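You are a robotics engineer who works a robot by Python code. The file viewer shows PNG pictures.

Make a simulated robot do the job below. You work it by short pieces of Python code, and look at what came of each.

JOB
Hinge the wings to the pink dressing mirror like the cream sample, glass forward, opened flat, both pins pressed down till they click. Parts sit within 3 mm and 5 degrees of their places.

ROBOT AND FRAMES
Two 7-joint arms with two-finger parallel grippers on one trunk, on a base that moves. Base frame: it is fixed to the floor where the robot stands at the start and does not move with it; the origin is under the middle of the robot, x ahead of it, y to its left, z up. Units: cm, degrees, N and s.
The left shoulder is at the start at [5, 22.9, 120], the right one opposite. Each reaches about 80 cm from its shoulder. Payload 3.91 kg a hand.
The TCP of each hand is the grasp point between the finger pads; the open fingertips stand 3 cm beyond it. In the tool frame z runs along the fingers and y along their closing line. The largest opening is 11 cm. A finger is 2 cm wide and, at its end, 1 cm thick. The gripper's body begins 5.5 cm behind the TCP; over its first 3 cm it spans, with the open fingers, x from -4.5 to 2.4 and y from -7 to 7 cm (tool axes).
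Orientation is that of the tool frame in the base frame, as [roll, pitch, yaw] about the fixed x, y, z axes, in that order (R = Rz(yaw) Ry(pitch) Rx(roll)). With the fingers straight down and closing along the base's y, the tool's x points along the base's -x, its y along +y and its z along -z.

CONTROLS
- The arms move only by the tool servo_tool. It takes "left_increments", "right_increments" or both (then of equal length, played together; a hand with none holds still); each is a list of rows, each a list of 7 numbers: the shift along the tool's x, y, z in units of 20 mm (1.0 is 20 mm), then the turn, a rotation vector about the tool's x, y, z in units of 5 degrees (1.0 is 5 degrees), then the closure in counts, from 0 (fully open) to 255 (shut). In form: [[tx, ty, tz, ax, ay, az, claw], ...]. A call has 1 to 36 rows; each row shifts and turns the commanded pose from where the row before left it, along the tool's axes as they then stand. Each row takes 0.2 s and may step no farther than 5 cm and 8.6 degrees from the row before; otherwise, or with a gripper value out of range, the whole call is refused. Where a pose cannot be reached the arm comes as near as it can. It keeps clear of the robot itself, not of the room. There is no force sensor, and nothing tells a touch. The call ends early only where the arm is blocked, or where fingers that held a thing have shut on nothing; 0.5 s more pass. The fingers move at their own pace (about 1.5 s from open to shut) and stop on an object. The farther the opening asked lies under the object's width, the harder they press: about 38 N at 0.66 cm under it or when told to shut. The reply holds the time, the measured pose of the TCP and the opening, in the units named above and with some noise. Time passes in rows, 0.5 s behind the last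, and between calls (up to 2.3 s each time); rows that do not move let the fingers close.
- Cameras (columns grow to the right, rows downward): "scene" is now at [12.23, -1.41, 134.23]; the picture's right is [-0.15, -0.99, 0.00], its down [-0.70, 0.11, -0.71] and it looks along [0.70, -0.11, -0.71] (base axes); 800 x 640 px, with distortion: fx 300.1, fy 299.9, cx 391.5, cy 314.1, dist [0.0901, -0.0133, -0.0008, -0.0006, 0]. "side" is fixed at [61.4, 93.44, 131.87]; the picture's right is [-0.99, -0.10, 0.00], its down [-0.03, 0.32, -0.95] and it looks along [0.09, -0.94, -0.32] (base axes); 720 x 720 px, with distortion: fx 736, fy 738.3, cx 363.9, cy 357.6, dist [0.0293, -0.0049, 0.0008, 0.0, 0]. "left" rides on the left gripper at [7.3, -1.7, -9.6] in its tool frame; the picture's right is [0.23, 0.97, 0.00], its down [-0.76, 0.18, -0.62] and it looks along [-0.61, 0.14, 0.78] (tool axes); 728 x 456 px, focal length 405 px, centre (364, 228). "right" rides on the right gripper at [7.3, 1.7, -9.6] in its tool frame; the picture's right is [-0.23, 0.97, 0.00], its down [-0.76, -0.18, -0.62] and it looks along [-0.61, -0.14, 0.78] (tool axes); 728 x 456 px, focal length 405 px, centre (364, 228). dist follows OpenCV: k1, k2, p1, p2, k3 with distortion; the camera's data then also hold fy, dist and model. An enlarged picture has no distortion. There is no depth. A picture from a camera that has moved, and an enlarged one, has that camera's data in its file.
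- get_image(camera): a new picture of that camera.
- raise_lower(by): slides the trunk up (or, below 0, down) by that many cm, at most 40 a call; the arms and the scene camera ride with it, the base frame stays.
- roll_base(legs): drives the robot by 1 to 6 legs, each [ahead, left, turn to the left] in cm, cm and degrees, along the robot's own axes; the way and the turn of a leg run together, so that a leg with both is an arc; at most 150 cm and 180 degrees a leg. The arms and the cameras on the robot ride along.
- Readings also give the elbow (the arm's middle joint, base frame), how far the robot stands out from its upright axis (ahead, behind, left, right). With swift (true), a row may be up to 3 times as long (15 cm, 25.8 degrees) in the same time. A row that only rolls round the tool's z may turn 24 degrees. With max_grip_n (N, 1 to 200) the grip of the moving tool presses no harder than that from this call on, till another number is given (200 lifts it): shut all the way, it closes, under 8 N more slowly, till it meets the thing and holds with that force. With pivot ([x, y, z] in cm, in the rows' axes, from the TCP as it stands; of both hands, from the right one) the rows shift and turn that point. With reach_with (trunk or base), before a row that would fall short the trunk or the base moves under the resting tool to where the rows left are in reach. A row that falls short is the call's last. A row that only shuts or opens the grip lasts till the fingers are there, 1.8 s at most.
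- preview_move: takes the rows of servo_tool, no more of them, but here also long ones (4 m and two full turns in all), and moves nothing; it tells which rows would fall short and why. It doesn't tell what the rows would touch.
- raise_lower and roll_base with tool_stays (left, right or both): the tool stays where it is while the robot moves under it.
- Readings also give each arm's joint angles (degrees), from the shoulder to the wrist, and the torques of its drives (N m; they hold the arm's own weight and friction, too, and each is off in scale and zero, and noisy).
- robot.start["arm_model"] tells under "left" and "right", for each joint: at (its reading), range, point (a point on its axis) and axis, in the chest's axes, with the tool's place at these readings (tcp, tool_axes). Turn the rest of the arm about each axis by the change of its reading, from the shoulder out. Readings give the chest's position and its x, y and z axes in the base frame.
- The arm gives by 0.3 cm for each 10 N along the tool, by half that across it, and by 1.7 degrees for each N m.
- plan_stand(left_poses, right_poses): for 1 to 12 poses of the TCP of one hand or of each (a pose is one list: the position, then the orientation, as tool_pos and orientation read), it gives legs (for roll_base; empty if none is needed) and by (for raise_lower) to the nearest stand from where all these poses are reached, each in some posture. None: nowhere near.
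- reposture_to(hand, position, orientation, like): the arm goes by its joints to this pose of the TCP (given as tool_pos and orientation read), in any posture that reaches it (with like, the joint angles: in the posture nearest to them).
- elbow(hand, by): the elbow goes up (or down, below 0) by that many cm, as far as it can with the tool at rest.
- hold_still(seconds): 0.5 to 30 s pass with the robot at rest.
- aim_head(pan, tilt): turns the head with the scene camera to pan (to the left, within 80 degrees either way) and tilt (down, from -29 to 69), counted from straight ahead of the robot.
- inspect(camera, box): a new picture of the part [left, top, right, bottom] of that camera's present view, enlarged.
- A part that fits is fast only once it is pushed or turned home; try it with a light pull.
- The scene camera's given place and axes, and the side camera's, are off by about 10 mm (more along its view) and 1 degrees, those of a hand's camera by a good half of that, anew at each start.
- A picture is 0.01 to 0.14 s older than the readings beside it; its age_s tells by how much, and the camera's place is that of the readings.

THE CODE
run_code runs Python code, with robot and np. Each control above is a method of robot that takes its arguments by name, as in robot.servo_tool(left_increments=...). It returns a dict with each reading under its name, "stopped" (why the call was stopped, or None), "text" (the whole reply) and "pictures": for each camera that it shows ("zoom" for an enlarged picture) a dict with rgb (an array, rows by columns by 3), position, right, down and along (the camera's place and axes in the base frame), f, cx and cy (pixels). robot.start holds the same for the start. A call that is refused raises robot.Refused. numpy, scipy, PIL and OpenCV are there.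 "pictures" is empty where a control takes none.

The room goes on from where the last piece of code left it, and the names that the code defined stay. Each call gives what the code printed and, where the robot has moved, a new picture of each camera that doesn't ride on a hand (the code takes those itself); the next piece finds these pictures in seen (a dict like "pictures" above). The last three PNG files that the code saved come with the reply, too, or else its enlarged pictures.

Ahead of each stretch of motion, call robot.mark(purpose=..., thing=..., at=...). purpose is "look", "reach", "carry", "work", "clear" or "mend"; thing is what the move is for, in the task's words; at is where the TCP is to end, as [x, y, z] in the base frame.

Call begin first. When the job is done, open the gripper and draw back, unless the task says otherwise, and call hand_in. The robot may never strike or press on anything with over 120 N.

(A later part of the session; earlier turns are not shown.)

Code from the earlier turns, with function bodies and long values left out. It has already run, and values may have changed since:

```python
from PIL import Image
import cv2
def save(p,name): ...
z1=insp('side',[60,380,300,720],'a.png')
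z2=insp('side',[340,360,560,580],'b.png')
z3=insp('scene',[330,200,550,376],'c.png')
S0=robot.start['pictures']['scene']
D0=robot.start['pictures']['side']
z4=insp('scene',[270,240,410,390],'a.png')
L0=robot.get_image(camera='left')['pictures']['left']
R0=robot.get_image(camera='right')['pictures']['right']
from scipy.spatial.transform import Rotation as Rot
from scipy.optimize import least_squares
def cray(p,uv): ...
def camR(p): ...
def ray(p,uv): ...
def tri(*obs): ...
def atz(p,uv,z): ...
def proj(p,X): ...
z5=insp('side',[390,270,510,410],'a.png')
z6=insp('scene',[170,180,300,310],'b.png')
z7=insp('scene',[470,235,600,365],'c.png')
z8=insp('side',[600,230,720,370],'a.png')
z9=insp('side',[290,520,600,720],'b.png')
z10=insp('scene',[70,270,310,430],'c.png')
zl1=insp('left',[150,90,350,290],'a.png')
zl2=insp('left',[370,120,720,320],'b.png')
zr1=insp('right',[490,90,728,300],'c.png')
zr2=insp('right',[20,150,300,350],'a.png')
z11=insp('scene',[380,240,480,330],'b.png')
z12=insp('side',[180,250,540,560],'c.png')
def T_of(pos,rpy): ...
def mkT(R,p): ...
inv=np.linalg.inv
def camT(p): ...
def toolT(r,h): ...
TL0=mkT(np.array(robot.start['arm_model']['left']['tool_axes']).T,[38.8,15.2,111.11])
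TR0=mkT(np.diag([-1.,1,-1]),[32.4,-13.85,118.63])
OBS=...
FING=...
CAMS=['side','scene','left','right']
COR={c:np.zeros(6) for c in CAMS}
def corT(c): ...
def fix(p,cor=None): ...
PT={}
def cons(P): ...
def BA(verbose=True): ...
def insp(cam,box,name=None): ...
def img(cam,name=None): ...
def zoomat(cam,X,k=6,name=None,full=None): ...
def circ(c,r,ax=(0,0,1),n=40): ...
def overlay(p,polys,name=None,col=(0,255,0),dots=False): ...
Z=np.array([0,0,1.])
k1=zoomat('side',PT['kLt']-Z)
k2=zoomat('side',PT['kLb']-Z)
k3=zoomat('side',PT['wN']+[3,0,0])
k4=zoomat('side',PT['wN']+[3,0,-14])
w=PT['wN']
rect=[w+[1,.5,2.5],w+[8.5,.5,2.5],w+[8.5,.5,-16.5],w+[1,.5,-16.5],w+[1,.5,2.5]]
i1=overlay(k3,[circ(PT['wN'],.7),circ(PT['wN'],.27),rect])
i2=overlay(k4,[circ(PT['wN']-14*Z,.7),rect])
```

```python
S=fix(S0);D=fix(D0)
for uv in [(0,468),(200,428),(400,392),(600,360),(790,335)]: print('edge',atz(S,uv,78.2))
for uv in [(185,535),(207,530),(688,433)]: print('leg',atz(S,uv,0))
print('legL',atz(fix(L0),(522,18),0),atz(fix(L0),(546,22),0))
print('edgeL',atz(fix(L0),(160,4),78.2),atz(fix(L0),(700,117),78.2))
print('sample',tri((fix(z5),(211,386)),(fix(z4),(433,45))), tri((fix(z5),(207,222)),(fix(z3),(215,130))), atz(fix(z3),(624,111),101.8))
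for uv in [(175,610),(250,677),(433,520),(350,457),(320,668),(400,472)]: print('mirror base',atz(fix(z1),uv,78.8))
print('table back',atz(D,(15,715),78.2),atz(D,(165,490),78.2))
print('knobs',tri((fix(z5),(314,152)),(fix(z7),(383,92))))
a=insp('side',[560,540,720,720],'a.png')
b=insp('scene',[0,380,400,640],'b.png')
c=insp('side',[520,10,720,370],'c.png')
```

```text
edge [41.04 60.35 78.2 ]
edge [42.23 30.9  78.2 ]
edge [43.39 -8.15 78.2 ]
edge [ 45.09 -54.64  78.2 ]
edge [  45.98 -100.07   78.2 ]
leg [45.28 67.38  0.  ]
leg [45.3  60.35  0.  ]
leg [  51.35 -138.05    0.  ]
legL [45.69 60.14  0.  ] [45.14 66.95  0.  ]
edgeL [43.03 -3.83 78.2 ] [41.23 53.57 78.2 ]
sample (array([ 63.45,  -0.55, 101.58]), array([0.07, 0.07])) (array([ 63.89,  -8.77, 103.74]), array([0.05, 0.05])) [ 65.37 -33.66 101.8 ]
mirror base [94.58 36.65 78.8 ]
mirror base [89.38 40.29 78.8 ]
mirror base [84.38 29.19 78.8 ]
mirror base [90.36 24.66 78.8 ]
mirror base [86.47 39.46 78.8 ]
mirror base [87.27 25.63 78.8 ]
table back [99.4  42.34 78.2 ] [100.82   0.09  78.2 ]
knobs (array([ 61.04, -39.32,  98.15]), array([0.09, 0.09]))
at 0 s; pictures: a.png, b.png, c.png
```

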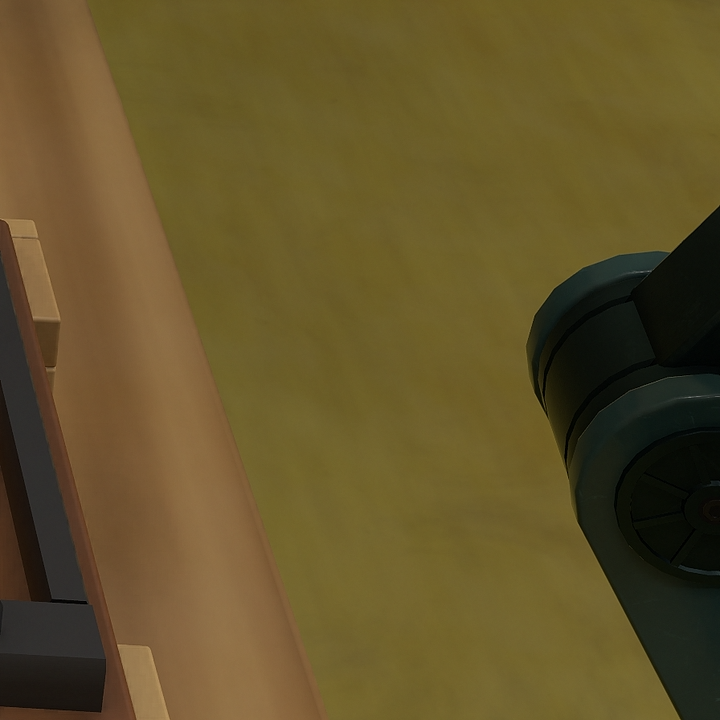

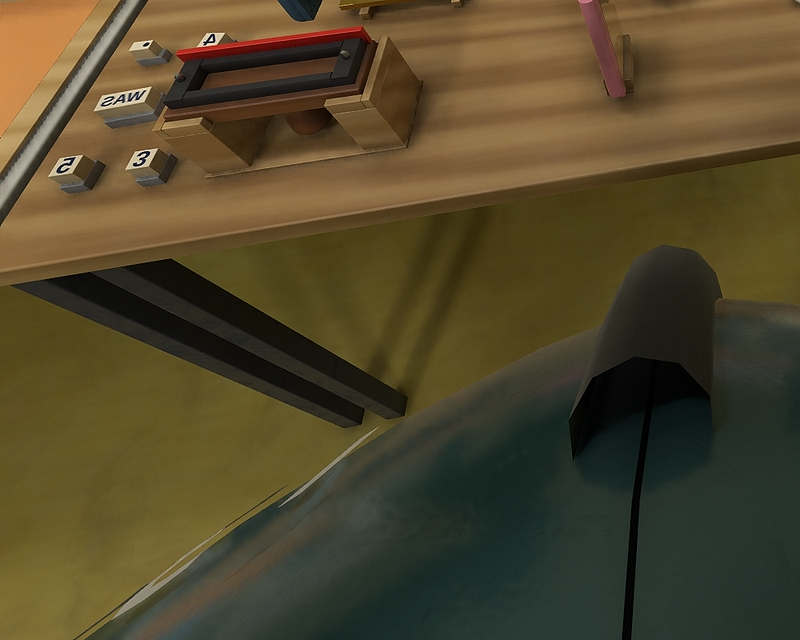

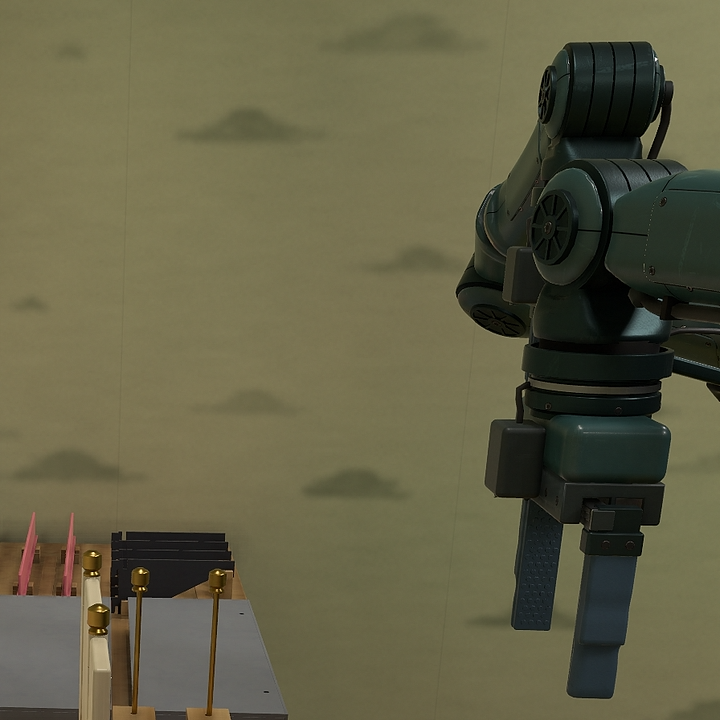

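```python
def aty(p,uv,y):
    o,d=ray(p,uv); return o+d*(y-o[1])/d[1]
for y in (6,8,10): print('knee',aty(fix(a),(712,512),y),aty(fix(a),(575,490),y),aty(fix(a),(528,350),-y))
for uv in [(392,421),(406,414),(346,429),(364,421)]: print('leg',atz(fix(b),uv,0))
AM=robot.start['arm_model']
ARM={h:dict(at=np.array(AM[h]['at']),lo=np.array(AM[h]['range'])[:,0],hi=np.array(AM[h]['range'])[:,1],pt=np.array(AM[h]['point']),ax=np.array([np.array(x)/np.linalg.norm(x) for x in AM[h]['axis']]),
   T=mkT(Rot.from_matrix(np.array(AM[h]['tool_axes']).T).as_matrix(),AM[h]['tcp'])) for h in AM}
def rodr(ax,deg):
    t=np.radians(deg);x,y,z=ax;K=np.array([[0,-z,y],[z,0,-x],[-y,x,0]]);return np.eye(3)+np.sin(t)*K+(1-np.cos(t))*K@K
def fk(h,q,C=np.eye(4)):
    A=ARM[h];T=C.copy();P=[];X=[]
    for i in range(7):
        P.append(T[:3,:3]@A['pt'][i]+T[:3,3]);X.append(T[:3,:3]@A['ax'][i])
        R=rodr(A['ax'][i],q[i]-A['at'][i]);T=T@mkT(R,A['pt'][i]-R@A['pt'][i])
    return T@A['T'],np.array(P),np.array(X)
def chest(x,y,hd,z): return mkT(rodr(Z,hd),[x,y,z])
def perr(T,G): return np.r_[G[:3,3]-T[:3,3],20*Rot.from_matrix(G[:3,:3]@T[:3,:3].T).as_rotvec()]
def ik(h,G,C,q0,it=60,mid=0.0):
    A=ARM[h];q=np.array(q0,float)
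    for k in range(it):
        T,P,X=fk(h,q,C);e=perr(T,G)
        J=np.vstack([np.cross(X,T[:3,3]-P).T,20*X.T])
        g=(np.clip(A['lo']+20-q,0,None)-np.clip(q-A['hi']+20,0,None))*0.3+mid*((A['lo']+A['hi'])/2-q)
        Jp=J.T@inv(J@J.T+1.0*np.eye(6))
        n=np.linalg.svd(J)[2][-1]
        dq=np.degrees(Jp@e)+n*(n@g)
        m=np.abs(dq).max()
        if m>15:dq*=15/m
        q=np.clip(q+dq,A['lo']+1,A['hi']-1)
        if m<0.05:break
    return q,np.linalg.norm(perr(fk(h,q,C)[0],G))
def pose(pos,z,x):
    z=np.array(z,float);z/=np.linalg.norm(z);x=np.array(x,float);x=x-z*(x@z);x/=np.linalg.norm(x)
    return mkT(np.array([x,np.cross(z,x),z]).T,pos)
def plist(T): return [float(v) for v in list(T[:3,3])+list(Rot.from_matrix(T[:3,:3]).as_euler('xyz',degrees=True))]
q=ARM['left']['at'].copy();
for e in (2,10,20,30,45,60): 
    q[3]=e;T,P,X=fk('left',q);print(e,np.linalg.norm(P[5]-P[1]))
for x in (80,86,90,94,100,106):
    try:
        r=robot.plan_stand(left_poses=[plist(pose([x,30,102],[0,0,-1],[-1,0,0]))],right_poses=[plist(pose([x,-10,102],[0,0,-1],[-1,0,0]))]); print(x,{k:v for k,v in r.items() if k!='pictures'})
    except Exception as e: print(x,e)
```

```text
knee [20.36  6.   58.66] [24.94  6.   59.17] [22.59 -6.   55.57]
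knee [21.29  8.   60.33] [25.76  8.   60.83] [21.81 -8.   54.03]
knee [22.22 10.   62.01] [26.59 10.   62.5 ] [ 21.04 -10.    52.5 ]
leg [44.8  61.41  0.  ]
leg [45.49 59.26  0.  ]
leg [44.79 68.9   0.  ]
leg [45.53 66.18  0.  ]
2 61.06631259081332
10 61.12226708837956
20 60.77367248768489
30 59.962679397161224
45 57.89365772724669
60 54.834388242855795
80 {'stopped': None, 'text': 'legs: [[30.0, 0.0, 0.0]]\nby: -10.0', 'legs': [[30.0, 0.0, 0.0]], 'by': -10.0}
86 {'stopped': None, 'text': 'legs: [[30.0, 7.5, 0.0]]\nby: -10.0', 'legs': [[30.0, 7.5, 0.0]], 'by': -10.0}
90 {'stopped': None, 'text': 'legs: [[30.0, 7.5, 0.0]]\nby: -10.0', 'legs': [[30.0, 7.5, 0.0]], 'by': -10.0}
94 {'stopped': None, 'text': 'legs: None\nby: None', 'legs': None, 'by': None}
100 {'stopped': None, 'text': 'legs: None\nby: None', 'legs': None, 'by': None}
106 {'stopped': None, 'text': 'legs: None\nby: None', 'legs': None, 'by': None}
at 0 s; pictures: scene, side
```

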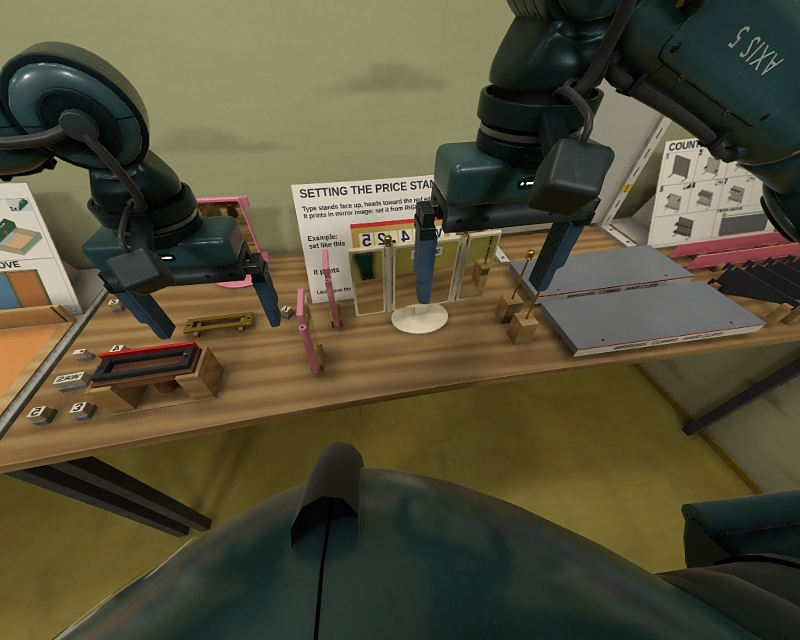

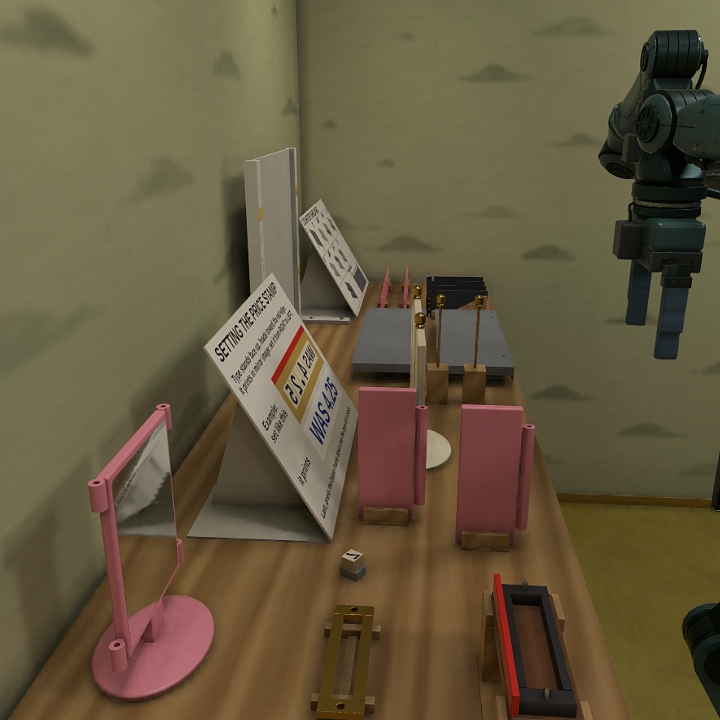

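```python
def Rz(d): return rodr([0,0,1.],d)
def Rx(d): return rodr([1.,0,0],d)
def Ry(d): return rodr([0,1.,0],d)
def tr(*p): return mkT(np.eye(3),np.array(p,float).ravel())
sd=lambda d:np.sin(np.radians(d)); cd=lambda d:np.cos(np.radians(d))
def interp(A,B,s):
    rv=Rot.from_matrix(B[:3,:3]@A[:3,:3].T).as_rotvec()
    return mkT(Rot.from_rotvec(rv*s).as_matrix()@A[:3,:3],A[:3,3]*(1-s)+B[:3,3]*s)
def ang(A,B): return np.degrees(np.linalg.norm(Rot.from_matrix(B[:3,:3]@A[:3,:3].T).as_rotvec()))
def dense(Ts,dl=3,da=8):
    out=[]
    for A,B in zip(Ts[:-1],Ts[1:]):
        n=int(np.ceil(max(np.linalg.norm(A[:3,3]-B[:3,3])/dl,ang(A,B)/da,1e-6)))
        out+=[interp(A,B,(i+1)/n) for i in range(n)]
    return out
def follow(h,Ts,C,q,dl=4,da=10):
    qs=[q];es=[0]
    for G in dense([fk(h,q,C)[0]]+Ts,dl,da):
        q,e=ik(h,G,C,q,it=8);qs.append(q);es.append(e)
    qs=np.array(qs);A=ARM[h]
    return qs,max(es),np.minimum(qs-A['lo'],A['hi']-qs)[1:].min(),np.linalg.norm(np.diff(qs,axis=0),axis=1).sum()
WF=mkT(Rz(1.8),PT['wF']-6.97*Z); WN=mkT(Rz(1.8),PT['wN']-6.97*Z)
GR=pose([4.7,0,10.0],[0,0,-1],[-1,0,0])
GL=pose([7.5,0,0],[-sd(60),0,-cd(60)],[cd(60),0,-sd(60)])
FL=mkT(Rx(180),[0,0,0])
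HL=(PT['kLb']+7.03*Z); HR=(PT['kRb']+7.03*Z)
def pinpose(collar,az,b=55,h=1.8,d=2.0):
    z=np.array([cd(az)*sd(b),sd(az)*sd(b),-cd(b)]); return pose(np.array(collar)+h*Z-d*z,z,-Z)
C1=chest(23,23,0,120); C2=chest(23,6,0,120)
qL0=ARM['left']['at'];qR0=ARM['right']['at']
qs,e,m,l=follow('right',[tr(0,0,6)@WF@GR,WF@GR,tr(0,0,10)@WF@GR],C1,qR0);print(qs[-1],e,m,l);qR1=qs[-1]
UL=mkT(Rz(165),HL)
import itertools,time
t=time.time();res=[]
for yaw,pit,roll,p in itertools.product([30,55,80],[65,85],[0,30,60],[(66,25,108),(60,30,108),(70,20,106)]):
    Wh=mkT(Rz(yaw)@Ry(-pit)@Rz(roll),p)
    a1=follow('right',[Wh@GR],C1,qR1,8,20); a2=follow('left',[Wh@FL@GL@tr(0,0,-7),Wh@FL@GL,UL@tr(4,0,0)@GL],C1,qL0,8,20)
    res.append((a1[3]+a2[3],yaw,pit,roll,p,round(max(a1[1],a2[1]),2),round(a1[2]),round(a2[2]),a1[0][-1].round(),a2[0][-1].round()))
res.sort(key=lambda r:r[0])
for r in res[:25]: print(r)
print(time.time()-t)
```

```text
[  98.92   44.46  -88.82  104.3   -81.97   95.59 -121.49] 0.003180609009847778 9.030593694647933 87.23287943695192
(np.float64(316.0628735639291), 55, 65, 30, (66, 25, 108), np.float64(5.45), 1, 1, array([  94.,   54.,  -84.,  143., -129.,   44., -155.]), array([  67.,   55.,  -95.,  108., -163.,   40.,  -97.]))
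(np.float64(319.1658092224111), 55, 65, 30, (60, 30, 108), np.float64(5.67), 1, 1, array([  98.,   39.,  -84.,  143., -139.,   60., -136.]), array([  65.,   55.,  -93.,  108., -163.,   40.,  -98.]))
(np.float64(325.31763904309287), 30, 85, 30, (70, 20, 106), np.float64(19.06), 1, 1, array([  93.,   46., -116.,  143., -163.,   83., -105.]), array([  67.,   55.,  -96.,  108., -163.,   40.,  -97.]))
(np.float64(328.2426282226197), 30, 65, 30, (60, 30, 108), np.float64(5.0), 1, 1, array([ 115.,    8.,  -91.,  143., -135.,   94.,  -97.]), array([  63.,   55.,  -91.,  108., -163.,   40., -100.]))
(np.float64(330.036025623079), 30, 65, 30, (66, 25, 108), np.float64(5.16), 1, 1, array([ 107.,   28.,  -92.,  143., -142.,   83., -113.]), array([  64.,   55.,  -92.,  108., -163.,   40.,  -99.]))
(np.float64(331.00246953357856), 55, 65, 30, (70, 20, 106), np.float64(5.65), 1, 1, array([ 100.,   64.,  -96.,  137., -120.,   29., -171.]), array([  68.,   55.,  -98.,  108., -163.,   40.,  -95.]))
(np.float64(332.8210651593705), 55, 65, 0, (60, 30, 108), np.float64(5.72), 1, 1, array([  93.,   42.,  -80.,  143., -135.,   57., -114.]), array([  69.,   55.,  -98.,  108., -163.,   40.,  -95.]))
(np.float64(338.0845308418877), 80, 65, 0, (60, 30, 108), np.float64(5.94), 1, 1, array([  81.,   50.,  -70.,  131.,  -87.,   39., -171.]), array([  71.,   55., -101.,  108., -163.,   40.,  -93.]))
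(np.float64(344.2197952757457), 55, 85, 30, (60, 30, 108), np.float64(20.15), 1, 1, array([  62.,   52.,  -87.,  143., -163.,   56., -129.]), array([  66.,   55.,  -95.,  108., -163.,   40.,  -97.]))
(np.float64(345.8729379934656), 55, 65, 0, (66, 25, 108), np.float64(6.06), 5, 1, array([  89.,   55.,  -78.,  139., -122.,   44., -135.]), array([  72.,   55., -102.,  109., -163.,   40.,  -92.]))
(np.float64(348.0631722740255), 30, 85, 30, (60, 30, 108), np.float64(6.39), 1, 1, array([ 126.,  -13., -116.,  143., -156.,  112.,  -64.]), array([  64.,   55.,  -92.,  108., -163.,   40.,  -99.]))
(np.float64(348.16798885824574), 30, 65, 30, (70, 20, 106), np.float64(5.35), 1, 1, array([  99.,   44.,  -93.,  143., -149.,   71., -125.]), array([  66.,   55.,  -94.,  108., -163.,   40.,  -98.]))
(np.float64(349.17250125761353), 80, 65, 0, (66, 25, 108), np.float64(9.81), 1, 1, array([  66.,   50.,  -52.,  120.,  -76.,   51., -171.]), array([  73.,   55., -104.,  109., -163.,   40.,  -91.]))
(np.float64(351.9153976956514), 30, 85, 30, (66, 25, 108), np.float64(9.65), 1, 1, array([ 123.,   10., -129.,  143., -163.,   99.,  -73.]), array([  65.,   55.,  -94.,  108., -163.,   40.,  -98.]))
(np.float64(358.17340786182507), 30, 65, 60, (66, 25, 108), np.float64(4.79), 1, 1, array([ 111.,   22.,  -98.,  143., -144.,   85., -135.]), array([  61.,   55.,  -88.,  108., -163.,   40., -102.]))
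(np.float64(361.3730075797823), 80, 65, 0, (70, 20, 106), np.float64(14.81), 1, 1, array([  57.,   51.,  -43.,  111.,  -70.,   58., -171.]), array([  76.,   54., -107.,  109., -163.,   40.,  -88.]))
(np.float64(362.8395205459028), 55, 85, 30, (66, 25, 108), np.float64(6.29), 1, 1, array([  46.,   60.,  -60.,  143., -163.,   30., -153.]), array([  68.,   55.,  -97.,  108., -163.,   40.,  -95.]))
(np.float64(363.5870779228762), 30, 65, 60, (70, 20, 106), np.float64(4.89), 1, 1, array([ 103.,   40., -101.,  143., -153.,   74., -147.]), array([  62.,   55.,  -89.,  108., -163.,   40., -101.]))
(np.float64(366.48086517757673), 55, 85, 30, (70, 20, 106), np.float64(5.88), 1, 1, array([  43.,   70.,  -58.,  139., -160.,   13., -159.]), array([  70.,   55., -100.,  108., -163.,   40.,  -93.]))
(np.float64(370.08349351964193), 80, 65, 30, (60, 30, 108), np.float64(10.4), 1, 1, array([  95.,   53.,  -86.,  136.,  -90.,   28., -171.]), array([  65.,   55.,  -94.,  108., -163.,   40.,  -98.]))
(np.float64(370.52232723440613), 55, 85, 0, (60, 30, 108), np.float64(13.23), 1, 1, array([  51.,   53.,  -70.,  143., -163.,   46., -114.]), array([  73.,   55., -103.,  109., -163.,   40.,  -91.]))
(np.float64(370.9089500130349), 80, 65, 30, (66, 25, 108), np.float64(19.33), 1, 1, array([  70.,   56.,  -59.,  126.,  -76.,   43., -171.]), array([  69.,   55.,  -99.,  108., -163.,   40.,  -94.]))
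(np.float64(371.44195362435823), 30, 65, 60, (60, 30, 108), np.float64(4.66), 1, 1, array([ 118.,    1.,  -95.,  143., -135.,   95., -119.]), array([  60.,   55.,  -87.,  108., -163.,   40., -103.]))
(np.float64(372.8854159868468), 55, 65, 0, (70, 20, 106), np.float64(6.33), 11, 1, array([  86.,   64.,  -80.,  133., -109.,   34., -155.]), array([  74.,   54., -104.,  109., -163.,   40.,  -90.]))
(np.float64(378.272531320798), 55, 85, 60, (60, 30, 108), np.float64(29.05), 1, 1, array([  91.,   45., -120.,  143., -163.,   75., -134.]), array([  60.,   55.,  -87.,  108., -163.,   40., -103.]))
1.2024619579315186
at 0 s; pictures: none, as the robot has not moved
```

```python
def swivel(h,q,C):
    T,P,X=fk(h,q,C);s,e,w=P[1],P[3],P[5];l=(w-s)/np.linalg.norm(w-s)
    out=np.cross(Z,l)*(1 if h=='left' else -1);out/=np.linalg.norm(out);up=Z-l*(l@Z);up/=np.linalg.norm(up)
    return np.degrees(np.arctan2((e-s)@up,(e-s)@out))
def wrap(a): return (np.array(a)+180)%360-180
def ik_sw(h,G,C,sw,sgn=1):
    A=ARM[h]; wl=inv(A['T'])@np.r_[A['pt'][5],1]; w=(inv(C)@G@wl)[:3]; s=A['pt'][1]; d=np.linalg.norm(w-s)
    if 'tab' not in A:
        qq=np.linspace(8,160,153); A['tab']=(qq[::-1],np.array([np.linalg.norm(A['pt'][3]+rodr(A['ax'][3],x-A['at'][3])@(A['pt'][5]-A['pt'][3])-s) for x in qq])[::-1])
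    if d>61: return None
    q4=np.interp(d,A['tab'][1],A['tab'][0]); R4=rodr(A['ax'][3],q4-A['at'][3])
    w0=A['pt'][3]+R4@(A['pt'][5]-A['pt'][3])-s; e0=A['pt'][3]-s
    l=(w-s)/d;out=np.cross(Z,l)*(1 if h=='left' else -1);out/=np.linalg.norm(out);up=Z-l*(l@Z);up/=np.linalg.norm(up)
    Rs=pose([0,0,0],l,out*cd(sw)+up*sd(sw))[:3,:3]@pose([0,0,0],w0,e0)[:3,:3].T
    def dec(R,i):
        a,b,c=A['ax'][i:i+3]; sols=[]
        k1=a@c-(a@b)*(b@c);k2=a@np.cross(b,c);k=a@R@c-(a@b)*(b@c)
        for sg in(1,-1):
            t2=np.degrees(np.arctan2(k2,k1)+sg*np.arccos(np.clip(k/np.hypot(k1,k2),-1,1)))
            def an(ax,u,v): return np.degrees(np.arctan2(ax@np.cross(u,v),u@v-(u@ax)*(v@ax)))
            t1=an(a,rodr(b,t2)@c,R@c); R3=(rodr(a,t1)@rodr(b,t2)).T@R; t3=an(c,b,R3@b)
            sols.append(wrap(A['at'][i:i+3]+[t1,t2,t3]))
        return sols
    sh=max(dec(Rs,0),key=lambda x:np.minimum(x-A['lo'][:3],A['hi'][:3]-x).min()+(1000 if x[1]<90 and x[1]>-90 else 0))
    wr=max(dec((Rs@R4).T@C[:3,:3].T@G[:3,:3]@A['T'][:3,:3].T,4),key=lambda x:sgn*x[1])
    return np.r_[sh,q4,wr]
def marg(h,q):
    if q is None: return -99
    A=ARM[h];return min(np.minimum(q-A['lo'],A['hi']-q).min(),q[3]-25,abs(q[5])-3)
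def best(h,G,C,sws=range(-70,41,10),sgn=1):
    return max(((marg(h,q),sw,q) for sw in sws for q in [ik_sw(h,G,C,sw,sgn)]),key=lambda r:r[0])
C0=chest(0,0,0,120)
print(swivel('left',qL0,C0),swivel('right',qR0,C0),ik_sw('left',TL0,C0,swivel('left',qL0,C0)))
def GLf(b,r=8.0,h=0): return pose([r,0,h],[-sd(b),0,-cd(b)],[cd(b),0,-sd(b)])
GL=GLf(58)
pinN=np.array([54.1,-39.6,96.9]);pinF=np.array([61.05,-39.35,96.9])
for name,H,K,azs in (('L',HL,PT['kLt'],(155,165)),('R',HR,PT['kRt'],(175,185))):
    res=[]
    for y,hd,z,az in itertools.product(range(-4,28,4),range(-10,26,5),(108,114,120),azs):
        C=chest(23,y,hd,z);U=mkT(Rz(az),H)
        paz=az-180+55
        r=[best('left',U@GL,C),best('right',pinpose(K,paz),C),best('right',pinpose(K+19*Z,paz),C),best('right',pinpose(pinN if name=='L' else pinF,-30),C)]
        if name=='R': r.append(best('left',WN@GL,C,range(-10,71,10)))
        else: r.append(best('right',WF@GR,C))
        res.append((min(x[0] for x in r),y,hd,z,az,[(int(x[0]),x[1]) for x in r]))
    res.sort(key=lambda r:-r[0])
    for r in res[:15]: print(name,int(r[0]),*r[1:])
```

```text
7.605532911675139 -11.876662144944532 [ 111.23   43.79  -95.35  115.17  -72.24   92.02 -108.93]
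L 15 20 25 120 155 [(22, -70), (27, 20), (46, 10), (15, -70), (17, -10)]
L 15 20 25 120 165 [(21, -20), (31, 20), (38, 20), (15, -70), (17, -10)]
L 15 24 25 120 155 [(15, -70), (25, 20), (48, 10), (18, -70), (16, -10)]
L 15 24 20 120 155 [(15, 0), (28, 20), (45, 10), (16, -70), (20, 0)]
L 14 24 25 120 165 [(14, -20), (29, 20), (35, 10), (18, -70), (16, -10)]
L 13 24 15 120 155 [(20, -10), (30, 20), (38, 10), (13, -70), (24, 0)]
L 13 16 25 120 155 [(25, -70), (30, 20), (39, 0), (13, -70), (18, 0)]
L 13 16 25 120 165 [(20, -10), (34, 20), (37, 20), (13, -70), (18, 0)]
L 13 20 20 120 155 [(19, -70), (30, 20), (38, 10), (13, -70), (21, 0)]
L 13 20 20 120 165 [(17, -30), (32, 10), (33, 20), (13, -70), (21, 0)]
L 11 24 25 114 155 [(14, 10), (34, 20), (41, 10), (11, -70), (13, -10)]
L 11 24 25 114 165 [(21, 0), (38, 10), (29, 20), (11, -70), (13, -10)]
L 11 24 0 120 155 [(19, -20), (16, 0), (13, 10), (11, -20), (35, 10)]
L 10 24 20 120 165 [(10, -20), (31, 10), (33, 20), (16, -70), (20, 0)]
L 10 24 10 120 155 [(23, -10), (30, 20), (30, 10), (10, -70), (28, 10)]
R 11 20 -5 114 175 [(11, 40), (17, 40), (16, 40), (24, -20), (15, 10)]
R 11 20 -5 120 185 [(11, 30), (25, -40), (15, -50), (18, -20), (12, 0)]
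R 11 16 0 120 185 [(11, 40), (24, 10), (21, 20), (14, -30), (12, 10)]
R 10 16 0 114 185 [(15, 30), (25, 20), (10, -70), (15, -40), (15, 20)]
R 9 12 5 120 185 [(9, 40), (19, -70), (22, 40), (10, -40), (10, 20)]
R 9 16 0 114 175 [(9, 40), (9, 40), (12, 40), (15, -40), (15, 20)]
R 9 20 0 108 175 [(19, 30), (15, 40), (12, 30), (22, -30), (9, 10)]
R 8 16 -5 120 185 [(9, 40), (20, -30), (8, -60), (12, -30), (19, 20)]
R 8 24 -10 114 175 [(12, 30), (23, 30), (8, -70), (28, -10), (16, 10)]
R 8 24 -10 120 175 [(8, 40), (21, 20), (20, 30), (22, -20), (10, -10)]
R 8 12 0 120 185 [(8, 40), (23, 20), (14, -50), (8, -30), (17, 20)]
R 8 16 -5 114 175 [(8, 40), (17, 40), (8, 10), (17, -40), (20, 30)]
R 7 20 0 114 175 [(13, 40), (13, 40), (15, 40), (22, -30), (7, 0)]
R 7 20 0 114 185 [(18, 30), (28, 20), (16, -70), (22, -30), (7, 0)]
R 7 16 5 114 185 [(16, 30), (21, 30), (22, 30), (14, -40), (7, 10)]
at 0 s; pictures: none, as the robot has not moved
```

```python
def box(T,lo,hi,name=''): 
    lo=np.array(lo,float);hi=np.array(hi,float);return ('b',T@tr((lo+hi)/2),(hi-lo)/2,name)
def cap(a,b,r,name=''): return ('c',np.array(a,float),np.array(b,float),r,name)
def sdf(s,P):
    if s[0]=='b':
        d=np.abs((P-s[1][:3,3])@s[1][:3,:3])-s[2];return np.linalg.norm(np.maximum(d,0),axis=1)+np.minimum(d.max(1),0)
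    ab=s[2]-s[1];t=np.clip((P-s[1])@ab/(ab@ab+1e-9),0,1);return np.linalg.norm(P-s[1]-t[:,None]*ab,axis=1)-s[3]
def pts(s):
    if s[0]=='b':
        g=np.stack(np.meshgrid(*[np.linspace(-h,h,max(2,int(h*1.2)+1)) for h in s[2]]),-1).reshape(-1,3);return g@s[1][:3,:3].T+s[1][:3,3],0
    return np.linspace(s[1],s[2],25),s[3]
def clear(A,B):
    return min((round(float(sdf(b,P).min()-r),1),a[-1],b[-1]) for a in A for P,r in [pts(a)] for b in B)
def handm(h,T,w,fingers=True):
    sy=-1 if h=='left' else 1
    Tc=T@pose([7.3,1.7*sy,-9.6],[-.61,-.14*sy,.78],[-.23*sy,.97,0])
    m=[box(T,[-2.6,-6.2,-8],[2.6,6.2,-5.5],h+' rail'),box(T,[-3.2,-6,-12],[3.2,6,-8],h+' body'),box(T,[-5.6,-2,-11.5],[-3,2,-6],h+' xbox'),
       cap((T@[0,0,-14,1])[:3],(T@[0,0,-19,1])[:3],5.0,h+' wrist'),box(Tc,[-2.3,-2.3,-2.8],[2.3,2.3,0.2],h+' cam')]
    if fingers:
        for s in(1,-1):
            m+=[box(T@tr(0,s*(w/2+.55),0),[-1,-.55,0],[1,.55,3],h+' tip'),box(T@tr(0,s*(w/2+.85),0),[-1.3,-.85,-5.5],[1.3,.85,0],h+' finger')]
    return m
def armm(h,q,C):
    T,P,X=fk(h,q,C);return [cap(P[1],P[3],6.5,h+' upper'),cap(P[3],P[5],5.5,h+' fore')]
def wingm(W,n='wing'): return [box(W,[.9,-.5,-9.5],[8.4,.5,9.5],n),box(W,[-.7,-.7,-6.97],[.7,.7,6.97],n+' tube')]
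MIR=mkT(Rz(1.2),(HL+HR)/2)
SG=pose(PT['sgb'],PT['sgt']-PT['sgb'],[0.03,-1,0])
ENV=[box(np.eye(4),[42,-140,74],[101,62,78.2],'table'),box(np.eye(4),[100,-140,0],[110,140,200],'wall'),box(SG,[0,0,0],[44,0.5,30.1],'sign'),
 box(mkT(Rz(2.5),[63.5,-0.4,0]),[-.8,-33.6,78],[.8,0,101.9],'sample'),cap([63.9,-8.8,100],[63.9,-8.8,103.3],.9,'samplepin'),cap([64.7,-25.5,100],[64.7,-25.5,103.3],.9,'samplepin'),
 box(np.eye(4),[46,28,78],[57,49,90],'stamp'),box(np.eye(4),[44,-95,78],[77,-48,82.5],'shelf'),box(np.eye(4),[66,24,78],[73,43,80],'brass'),
 box(np.eye(4),[52,-42,78],[63.2,-37.5,85],'blocks')]
MIRM=[box(MIR,[-.5,-7.5,-9.5],[.5,7.5,9.5],'mirror')]
def vis(o,X,M): 
    X=np.array(X,float);o=np.array(o,float);d=(o-X)/np.linalg.norm(o-X);P=X+np.arange(1.5,45,.5)[:,None]*d
    return min((round(float(sdf(m,P).min()),1),m[-1]) for m in M)
def check(C,H,K,az,paz,bp=55,swl=0,swr=10):
    U=mkT(Rz(az),H);ql=ik_sw('left',U@GL,C,swl);ML=handm('left',U@GL,1)+armm('left',ql,C)
    print('L',ql.round(),clear(ML,ENV+MIRM)); head=(C@[10.5,0,16,1])[:3]
    for dz in (19,4,0):
        T=pinpose(K+dz*Z,paz,bp);qr=ik_sw('right',T,C,swr)
        if qr is None: print('unreach');continue
        MR=handm('right',T,1.6)+armm('right',qr,C)
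        print(dz,qr.round(),clear(MR,ML),clear(MR,ENV),'\n   head',vis(head,K,ML+MR),vis(head,K-2.5*Z,ML+MR),vis(head,K-16.5*Z,ML+MR),'side',vis(D['position'],K-Z,ML+MR),vis(D['position'],K-16.5*Z,ML+MR))
C1=chest(23,23,5,120);C2=chest(23,16,0,120)
check(C1,HL,PT['kLt'],157,40);check(C1,HL,PT['kLt'],157,50)
check(C2,HR,PT['kRt'],178,50,swl=30);check(C2,HR,PT['kRt'],178,60,swl=30);check(C2,HR,PT['kRt'],170,50,50,swl=30)
for az in (-60,-45,-30,-15,0): print(az,[ik_sw('right',pinpose(pinN,az),C1,sw).round() for sw in (0,-30)],clear(handm('right',pinpose(pinF,az),4),ENV))
```

```text
L [  67.   45.  -90.   92. -153.   26. -125.] (4.9, 'left tip', 'mirror')
19 [ 108.   -0.  -92.   52.  -95.   47. -155.] (20.3, 'right cam', 'left fore') (8.0, 'right tip', 'wall') 
   head (7.7, 'left xbox') (6.3, 'left xbox') (2.3, 'left tip') side (6.7, 'left xbox') (2.4, 'left tip')
4 [  95.    3.  -99.   61. -113.   36. -140.] (8.7, 'right cam', 'left body') (8.0, 'right tip', 'wall') 
   head (1.9, 'right cam') (1.5, 'right cam') (2.3, 'left tip') side (3.9, 'right tip') (2.4, 'left tip')
0 [  91.    2. -101.   60. -118.   33. -137.] (5.7, 'right rail', 'left xbox') (8.0, 'right tip', 'wall') 
   head (-1.2, 'right body') (0.5, 'right body') (2.3, 'left tip') side (0.4, 'right tip') (2.4, 'left tip')
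L [  67.   45.  -90.   92. -153.   26. -125.] (4.9, 'left tip', 'mirror')
19 [ 108.    1.  -93.   48.  -78.   44. -176.] (21.6, 'right cam', 'left xbox') (8.0, 'right tip', 'wall') 
   head (7.7, 'left xbox') (6.3, 'left xbox') (2.3, 'left tip') side (6.7, 'left xbox') (2.4, 'left tip')
4 [  94.    4.  -99.   57.  -94.   31. -165.] (9.8, 'right rail', 'left xbox') (8.0, 'right tip', 'wall') 
   head (1.9, 'right body') (3.5, 'right body') (2.3, 'left tip') side (4.0, 'right tip') (2.4, 'left tip')
0 [  91.    4. -101.   57.  -97.   27. -164.] (6.7, 'right rail', 'left xbox') (8.0, 'right tip', 'wall') 
   head (-0.9, 'right rail') (0.5, 'right rail') (2.3, 'left tip') side (0.6, 'right tip') (2.4, 'left tip')
L [  93.   18. -128.   95. -161.   59.  -63.] (4.3, 'left tip', 'mirror')
19 [108.   9. -95.  56. -71.  44. 176.] (18.2, 'right cam', 'left fore') (7.6, 'right tip', 'wall') 
   head (6.6, 'left xbox') (4.8, 'left xbox') (-1.3, 'left body') side (8.9, 'left xbox') (5.0, 'left tip')
4 [  95.   12. -100.   64.  -83.   29. -178.] (6.8, 'right cam', 'left body') (5.8, 'right rail', 'sign') 
   head (1.9, 'right rail') (3.5, 'right rail') (-1.3, 'left body') side (4.4, 'right tip') (5.0, 'left tip')
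0 [  91.   12. -101.   63.  -86.   26. -178.] (4.0, 'right cam', 'left body') (2.5, 'right body', 'sign') 
   head (-0.1, 'right finger') (0.6, 'right rail') (-1.3, 'left body') side (0.9, 'right tip') (5.0, 'left tip')
L [  93.   18. -128.   95. -161.   59.  -63.] (4.3, 'left tip', 'mirror')
19 [108.   7. -96.  47. -53.  48. 153.] (20.1, 'right cam', 'left fore') (6.9, 'right rail', 'wall') 
   head (6.6, 'left xbox') (4.8, 'left xbox') (-1.3, 'left body') side (8.9, 'left xbox') (5.0, 'left tip')
4 [  94.   11. -100.   56.  -58.   33.  151.] (8.5, 'right cam', 'left body') (5.6, 'right cam', 'sign') 
   head (3.0, 'right rail') (4.3, 'right rail') (-1.3, 'left body') side (4.5, 'right tip') (5.0, 'left tip')
0 [  91.   11. -101.   56.  -57.   30.  148.] (5.6, 'right rail', 'left xbox') (2.5, 'right body', 'sign') 
   head (0.2, 'right tip') (1.9, 'right finger') (-1.3, 'left body') side (1.0, 'right tip') (5.0, 'left tip')
L [  94.   23. -129.   97. -167.   50.  -65.] (4.0, 'left tip', 'mirror')
19 [109.   6. -94.  49. -69.  51. 173.] (20.7, 'right cam', 'left fore') (7.6, 'right tip', 'wall') 
   head (6.8, 'left xbox') (4.9, 'left xbox') (-1.0, 'left body') side (8.2, 'left xbox') (4.4, 'left tip')
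4 [ 96.  10. -99.  60. -80.  36. 179.] (9.2, 'right cam', 'left body') (6.5, 'right rail', 'sign') 
   head (2.5, 'right rail') (4.2, 'right rail') (-1.0, 'left body') side (4.4, 'right tip') (4.4, 'left tip')
0 [  92.   10. -101.   60.  -82.   32.  179.] (6.0, 'right rail', 'left xbox') (3.2, 'right rail', 'sign') 
   head (0.1, 'right finger') (0.9, 'right rail') (-1.0, 'left body') side (1.0, 'right tip') (4.4, 'left tip')
-60 [array([ -76.,   53.,   64.,  126., -161.,   67.,  -97.]), array([ -44.,   39.,   54.,  126., -165.,   75., -125.])] (1.0, 'right rail', 'sample')
-45 [array([ -78.,   46.,   67.,  125., -154.,   48., -115.]), array([ -48.,   34.,   62.,  125., -150.,   61., -144.])] (2.4, 'right finger', 'sample')
-30 [array([ -79.,   41.,   69.,  119., -133.,   32., -144.]), array([ -50.,   32.,   67.,  119., -128.,   53., -169.])] (2.7, 'right finger', 'sample')
-15 [array([-79.,  41.,  71., 111., -92.,  28., 168.]), array([ -50.,   33.,   71.,  111., -105.,   53.,  163.])] (2.9, 'right tip', 'sample')
0 [array([-79.,  44.,  72., 101., -61.,  37., 130.]), array([-50.,  37.,  73., 101., -86.,  60., 139.])] (2.8, 'right tip', 'sample')
at 0 s; pictures: none, as the robot has not moved
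```

```python
def pinpose(collar,az,b=55,h=1.8,d=2.0):
    z=np.array([cd(az)*sd(b),sd(az)*sd(b),-cd(b)]); return pose(np.array(collar)+h*Z-d*z,z,Z)
GR=pose([4.7,0,10.0],[0,0,-1],[1,0,0])
check(C1,HL,PT['kLt'],157,45)
res=[]
qRp=ik_sw('right',WF@GR,C1,-5);qLh=ik_sw('left',mkT(Rz(157),HL)@GL,C1,-15);print(qRp,qLh)
for yaw,pit,roll,p in itertools.product(range(20,111,15),[50,65,80,95],[-20,0,20,40,60],[(66,25,106),(60,30,106),(70,22,104),(66,32,104),(70,30,104)]):
    Wh=mkT(Rz(yaw)@Ry(-pit)@Rz(roll),p)
    qr=ik_sw('right',Wh@GR,C1,-10);ql=ik_sw('left',Wh@FL@GL,C1,0)
    m=min(marg('right',qr),marg('left',ql))
    if m<14: continue
    c=np.linalg.norm(qr-qRp)+np.linalg.norm(ql-qL0)+np.linalg.norm(ql-qLh)
    res.append((int(c),int(m),yaw,pit,roll,p,qr.round(),ql.round(),int(ang(Wh,WF)),int(ang(Wh@FL,mkT(Rz(157),HL)))))
res.sort(key=lambda r:r[0])
for r in res[:25]: print(*r)
for az in (-60,-45,-30,-15): 
    for sw in (-50,-70,-90,-110): print(az,sw,ik_sw('right',pinpose(pinN,az),C1,sw).round(),ik_sw('right',pinpose(pinN,az),chest(23,23,0,120),sw).round(),ik_sw('right',pinpose(pinF,az),chest(23,10,0,120),sw).round())
```

```text
L [  67.   45.  -90.   92. -153.   26. -125.] (4.9, 'left tip', 'mirror')
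19 [108.   1. -93.  50. -87.  45.  15.] (22.2, 'right rail', 'left fore') (8.0, 'right tip', 'wall') 
   head (7.7, 'left xbox') (6.3, 'left xbox') (2.3, 'left tip') side (6.7, 'left xbox') (2.4, 'left tip')
4 [  95.    4.  -99.   59. -105.   33.   28.] (9.3, 'right rail', 'left xbox') (8.0, 'right tip', 'wall') 
   head (1.9, 'right body') (3.5, 'right body') (2.3, 'left tip') side (4.0, 'right tip') (2.4, 'left tip')
0 [  91.    3. -101.   59. -109.   29.   31.] (6.2, 'right rail', 'left xbox') (8.0, 'right tip', 'wall') 
   head (-0.9, 'right rail') (0.2, 'right body') (2.3, 'left tip') side (0.5, 'right tip') (2.4, 'left tip')
[ 78.81  52.45 -81.94 110.38 -96.66  91.56  60.56] [  52.51   43.09  -69.29   92.   -145.75   31.16 -145.29]
274 16 65 50 20 (66, 32, 104) [  86.   37.  -73.  127. -110.   61.   15.] [  82.   55.  -88.   97.  -21.   60. -102.] 94 138
275 19 65 50 0 (66, 32, 104) [  86.   38.  -73.  125. -108.   60.   31.] [ 85.  40. -90.  76. -21.  83. -91.] 78 144
278 17 50 50 20 (70, 30, 104) [  86.   34.  -73.  126. -121.   69.   30.] [  84.   35.  -90.   69.  -18.   83. -109.] 82 135
283 22 65 50 20 (70, 30, 104) [  86.   40.  -73.  121. -104.   57.    5.] [  83.   47.  -89.   88.  -20.   62. -102.] 94 138
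284 15 65 50 0 (66, 25, 106) [ 88.  52. -70. 129. -95.  58.  21.] [ 88.  33. -90.  78. -20.  75. -87.] 78 144
286 15 50 50 40 (70, 30, 104) [  85.   33.  -74.  128. -123.   71.   12.] [  78.   50.  -88.   89.  -14.   61. -123.] 98 132
288 16 65 65 0 (70, 30, 104) [  76.   52.  -74.  127. -115.   37.   23.] [ 92.  31. -90.  70. -32.  83. -84.] 88 134
288 17 80 50 -20 (60, 30, 106) [ 88.  46. -71. 127. -87.  56.  28.] [ 86.  44. -90.  89. -18.  77. -73.] 75 156
288 14 80 50 0 (60, 30, 106) [ 88.  45. -70. 129. -89.  56.  12.] [ 87.  58. -90. 109. -23.  55. -79.] 90 149
289 14 35 50 20 (66, 32, 104) [  86.   18.  -74.  130. -132.   93.   54.] [  85.   32.  -90.   63.  -20.   99. -113.] 71 132
291 16 35 50 40 (70, 30, 104) [  86.   23.  -75.  128. -132.   87.   30.] [  80.   38.  -89.   70.  -14.   83. -126.] 86 130
291 27 80 50 0 (66, 32, 104) [ 86.  40. -74. 116. -88.  54.   2.] [ 84.  51. -89.  93. -22.  64. -85.] 90 149
293 25 65 50 0 (70, 30, 104) [  86.   41.  -73.  118. -102.   56.   21.] [ 86.  31. -90.  63. -20.  87. -93.] 78 144
297 18 65 50 20 (70, 22, 104) [ 84.  56. -71. 126. -93.  54.  -8.] [ 84.  38. -91.  89. -21.  51. -99.] 94 138
300 21 80 65 0 (66, 32, 104) [ 77.  51. -74. 123. -87.  35.  -7.] [ 92.  48. -90.  96. -37.  64. -69.] 98 140
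303 26 80 50 -20 (66, 32, 104) [ 86.  40. -74. 114. -86.  53.  18.] [ 84.  36. -90.  69. -19.  88. -78.] 75 156
304 24 80 50 0 (66, 25, 106) [ 88.  52. -72. 120. -76.  56.  -8.] [ 88.  44. -90.  95. -23.  55. -79.] 90 149
304 34 80 50 0 (70, 30, 104) [ 87.  41. -75. 109. -81.  54.  -9.] [ 85.  43. -90.  82. -21.  66. -86.] 90 149
305 24 80 50 20 (66, 32, 104) [ 86.  40. -74. 120. -90.  54. -14.] [ 80.  64. -87. 112. -26.  40. -93.] 107 143
306 21 65 50 0 (70, 22, 104) [ 85.  56. -71. 123. -91.  54.   8.] [ 86.  23. -91.  63. -20.  79. -90.] 78 144
309 17 80 65 20 (66, 32, 104) [ 76.  51. -74. 126. -92.  34. -22.] [ 91.  61. -90. 116. -49.  42. -70.] 112 132
310 19 65 50 40 (70, 30, 104) [  85.   41.  -73.  124. -107.   58.  -12.] [  76.   59.  -87.  106.  -15.   38. -120.] 111 134
312 28 95 50 -20 (60, 30, 106) [ 89.  43. -73. 116. -69.  57.   1.] [ 85.  55. -89. 103. -20.  60. -68.] 86 162
313 14 65 65 0 (70, 22, 104) [ 68.  67. -64. 129. -93.  35.  -0.] [ 92.  21. -90.  69. -34.  76. -79.] 88 134
313 31 80 50 20 (70, 30, 104) [ 86.  42. -74. 113. -83.  54. -25.] [ 82.  56. -89. 104. -25.  40. -94.] 107 143
-60 -50 [ -27.   29.   54.  126. -170.   80.   37.] [ -21.   33.   45.  125. -172.   81.   40.] [ -5.  37.  11. 132. 171. 101.  57.]
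-60 -70 [ -11.   19.   57.  126. -175.   82.   19.] [  -7.   21.   48.  125. -178.   83.   22.] [ -0.  20.  18. 132. 161.  97.  39.]
-60 -90 [  5.  10.  63. 126. 179.  83.   1.] [  7.  10.  54. 125. 176.  82.   4.] [  6.   3.  25. 132. 152.  89.  22.]
-60 -110 [ 21.   3.  71. 126. 173.  81. -17.] [ 22.   1.  63. 125. 170.  80. -14.] [ 15. -13.  35. 132. 146.  80.   6.]
-45 -50 [ -30.   26.   63.  125. -152.   70.   19.] [ -25.   30.   54.  124. -155.   71.   22.] [ -15.   35.   23.  135. -177.   87.   44.]
-45 -70 [ -13.   18.   66.  125. -156.   78.    2.] [ -10.   20.   57.  124. -159.   78.    5.] [ -6.  18.  28. 135. 177.  87.  26.]
-45 -90 [   4.   12.   72.  125. -162.   84.  -15.] [   6.   12.   63.  124. -165.   83.  -12.] [  4.   2.  34. 135. 171.  85.   7.]
-45 -110 [  21.    7.   79.  125. -170.   89.  -32.] [  22.    5.   70.  124. -173.   87.  -30.] [ 15. -12.  44. 135. 166.  81. -12.]
-30 -50 [ -32.   25.   69.  119. -131.   66.   -2.] [ -28.   30.   61.  119. -134.   66.    1.] [ -21.   32.   35.  135. -160.   75.   27.]
-30 -70 [ -14.   20.   73.  119. -137.   79.  -15.] [ -11.   22.   64.  119. -140.   78.  -13.] [  -9.   17.   38.  135. -163.   81.    9.]
-30 -90 [   3.   16.   78.  119. -145.   90.  -29.] [   6.   15.   69.  119. -148.   88.  -27.] [   3.    3.   44.  135. -168.   85.   -9.]
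-30 -110 [  21.   13.   85.  119. -156.   98.  -44.] [  22.   10.   76.  119. -158.   96.  -43.] [  17.   -9.   53.  135. -174.   88.  -28.]
-15 -50 [ -32.   28.   74.  111. -113.   68.  -23.] [ -28.   32.   65.  111. -115.   67.  -21.] [ -23.   30.   44.  131. -139.   68.    6.]
-15 -70 [ -15.   24.   78.  111. -122.   83.  -31.] [ -11.   26.   69.  111. -124.   82.  -29.] [  -9.   18.   47.  131. -143.   80.   -9.]
-15 -90 [   3.   21.   83.  111. -133.   97.  -41.] [   6.   21.   74.  111. -135.   95.  -40.] [   5.    6.   53.  131. -150.   90.  -24.]
-15 -110 [  20.   20.   88.  111. -146.  108.  -54.] [  22.   17.   80.  111. -148.  106.  -53.] [  20.   -4.   62.  131. -159.   98.  -41.]
at 0 s; pictures: none, as the robot has not moved
```

```python
def ap(T,P): return np.array(P,float)@T[:3,:3].T+T[:3,3]
def wingpolys(W):
    L=[ap(W,circ([0,0,s*6.97],.7)) for s in(1,-1)]+[ap(W,circ([0,0,6.97],.29))]
    for z in(9.5,-9.5): L.append(ap(W,[[.9,-.5,z],[8.4,-.5,z],[8.4,.5,z],[.9,.5,z],[.9,-.5,z]]))
    return L
def mont(ims,name,hh=None):
    hh=hh or max(i.shape[0] for i in ims)
    Image.fromarray(np.hstack([np.pad(i,((0,hh-i.shape[0]),(0,0),(0,0))) for i in ims])).save(name)
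PL=wingpolys(WN)+wingpolys(WF)
mont([overlay(z4,PL),overlay(z2,PL)],'a.png');mont([overlay(zl1,PL),overlay(zr1,PL)],'b.png')
p1=zoomat('side',[57.5,-39.5,92]);p2=zoomat('scene',[58,-39.5,91])
mont([np.asarray(p1['rgb']),np.asarray(p2['rgb'])],'c.png')
```

```text
at 0 s; pictures: a.png, b.png, c.png
```

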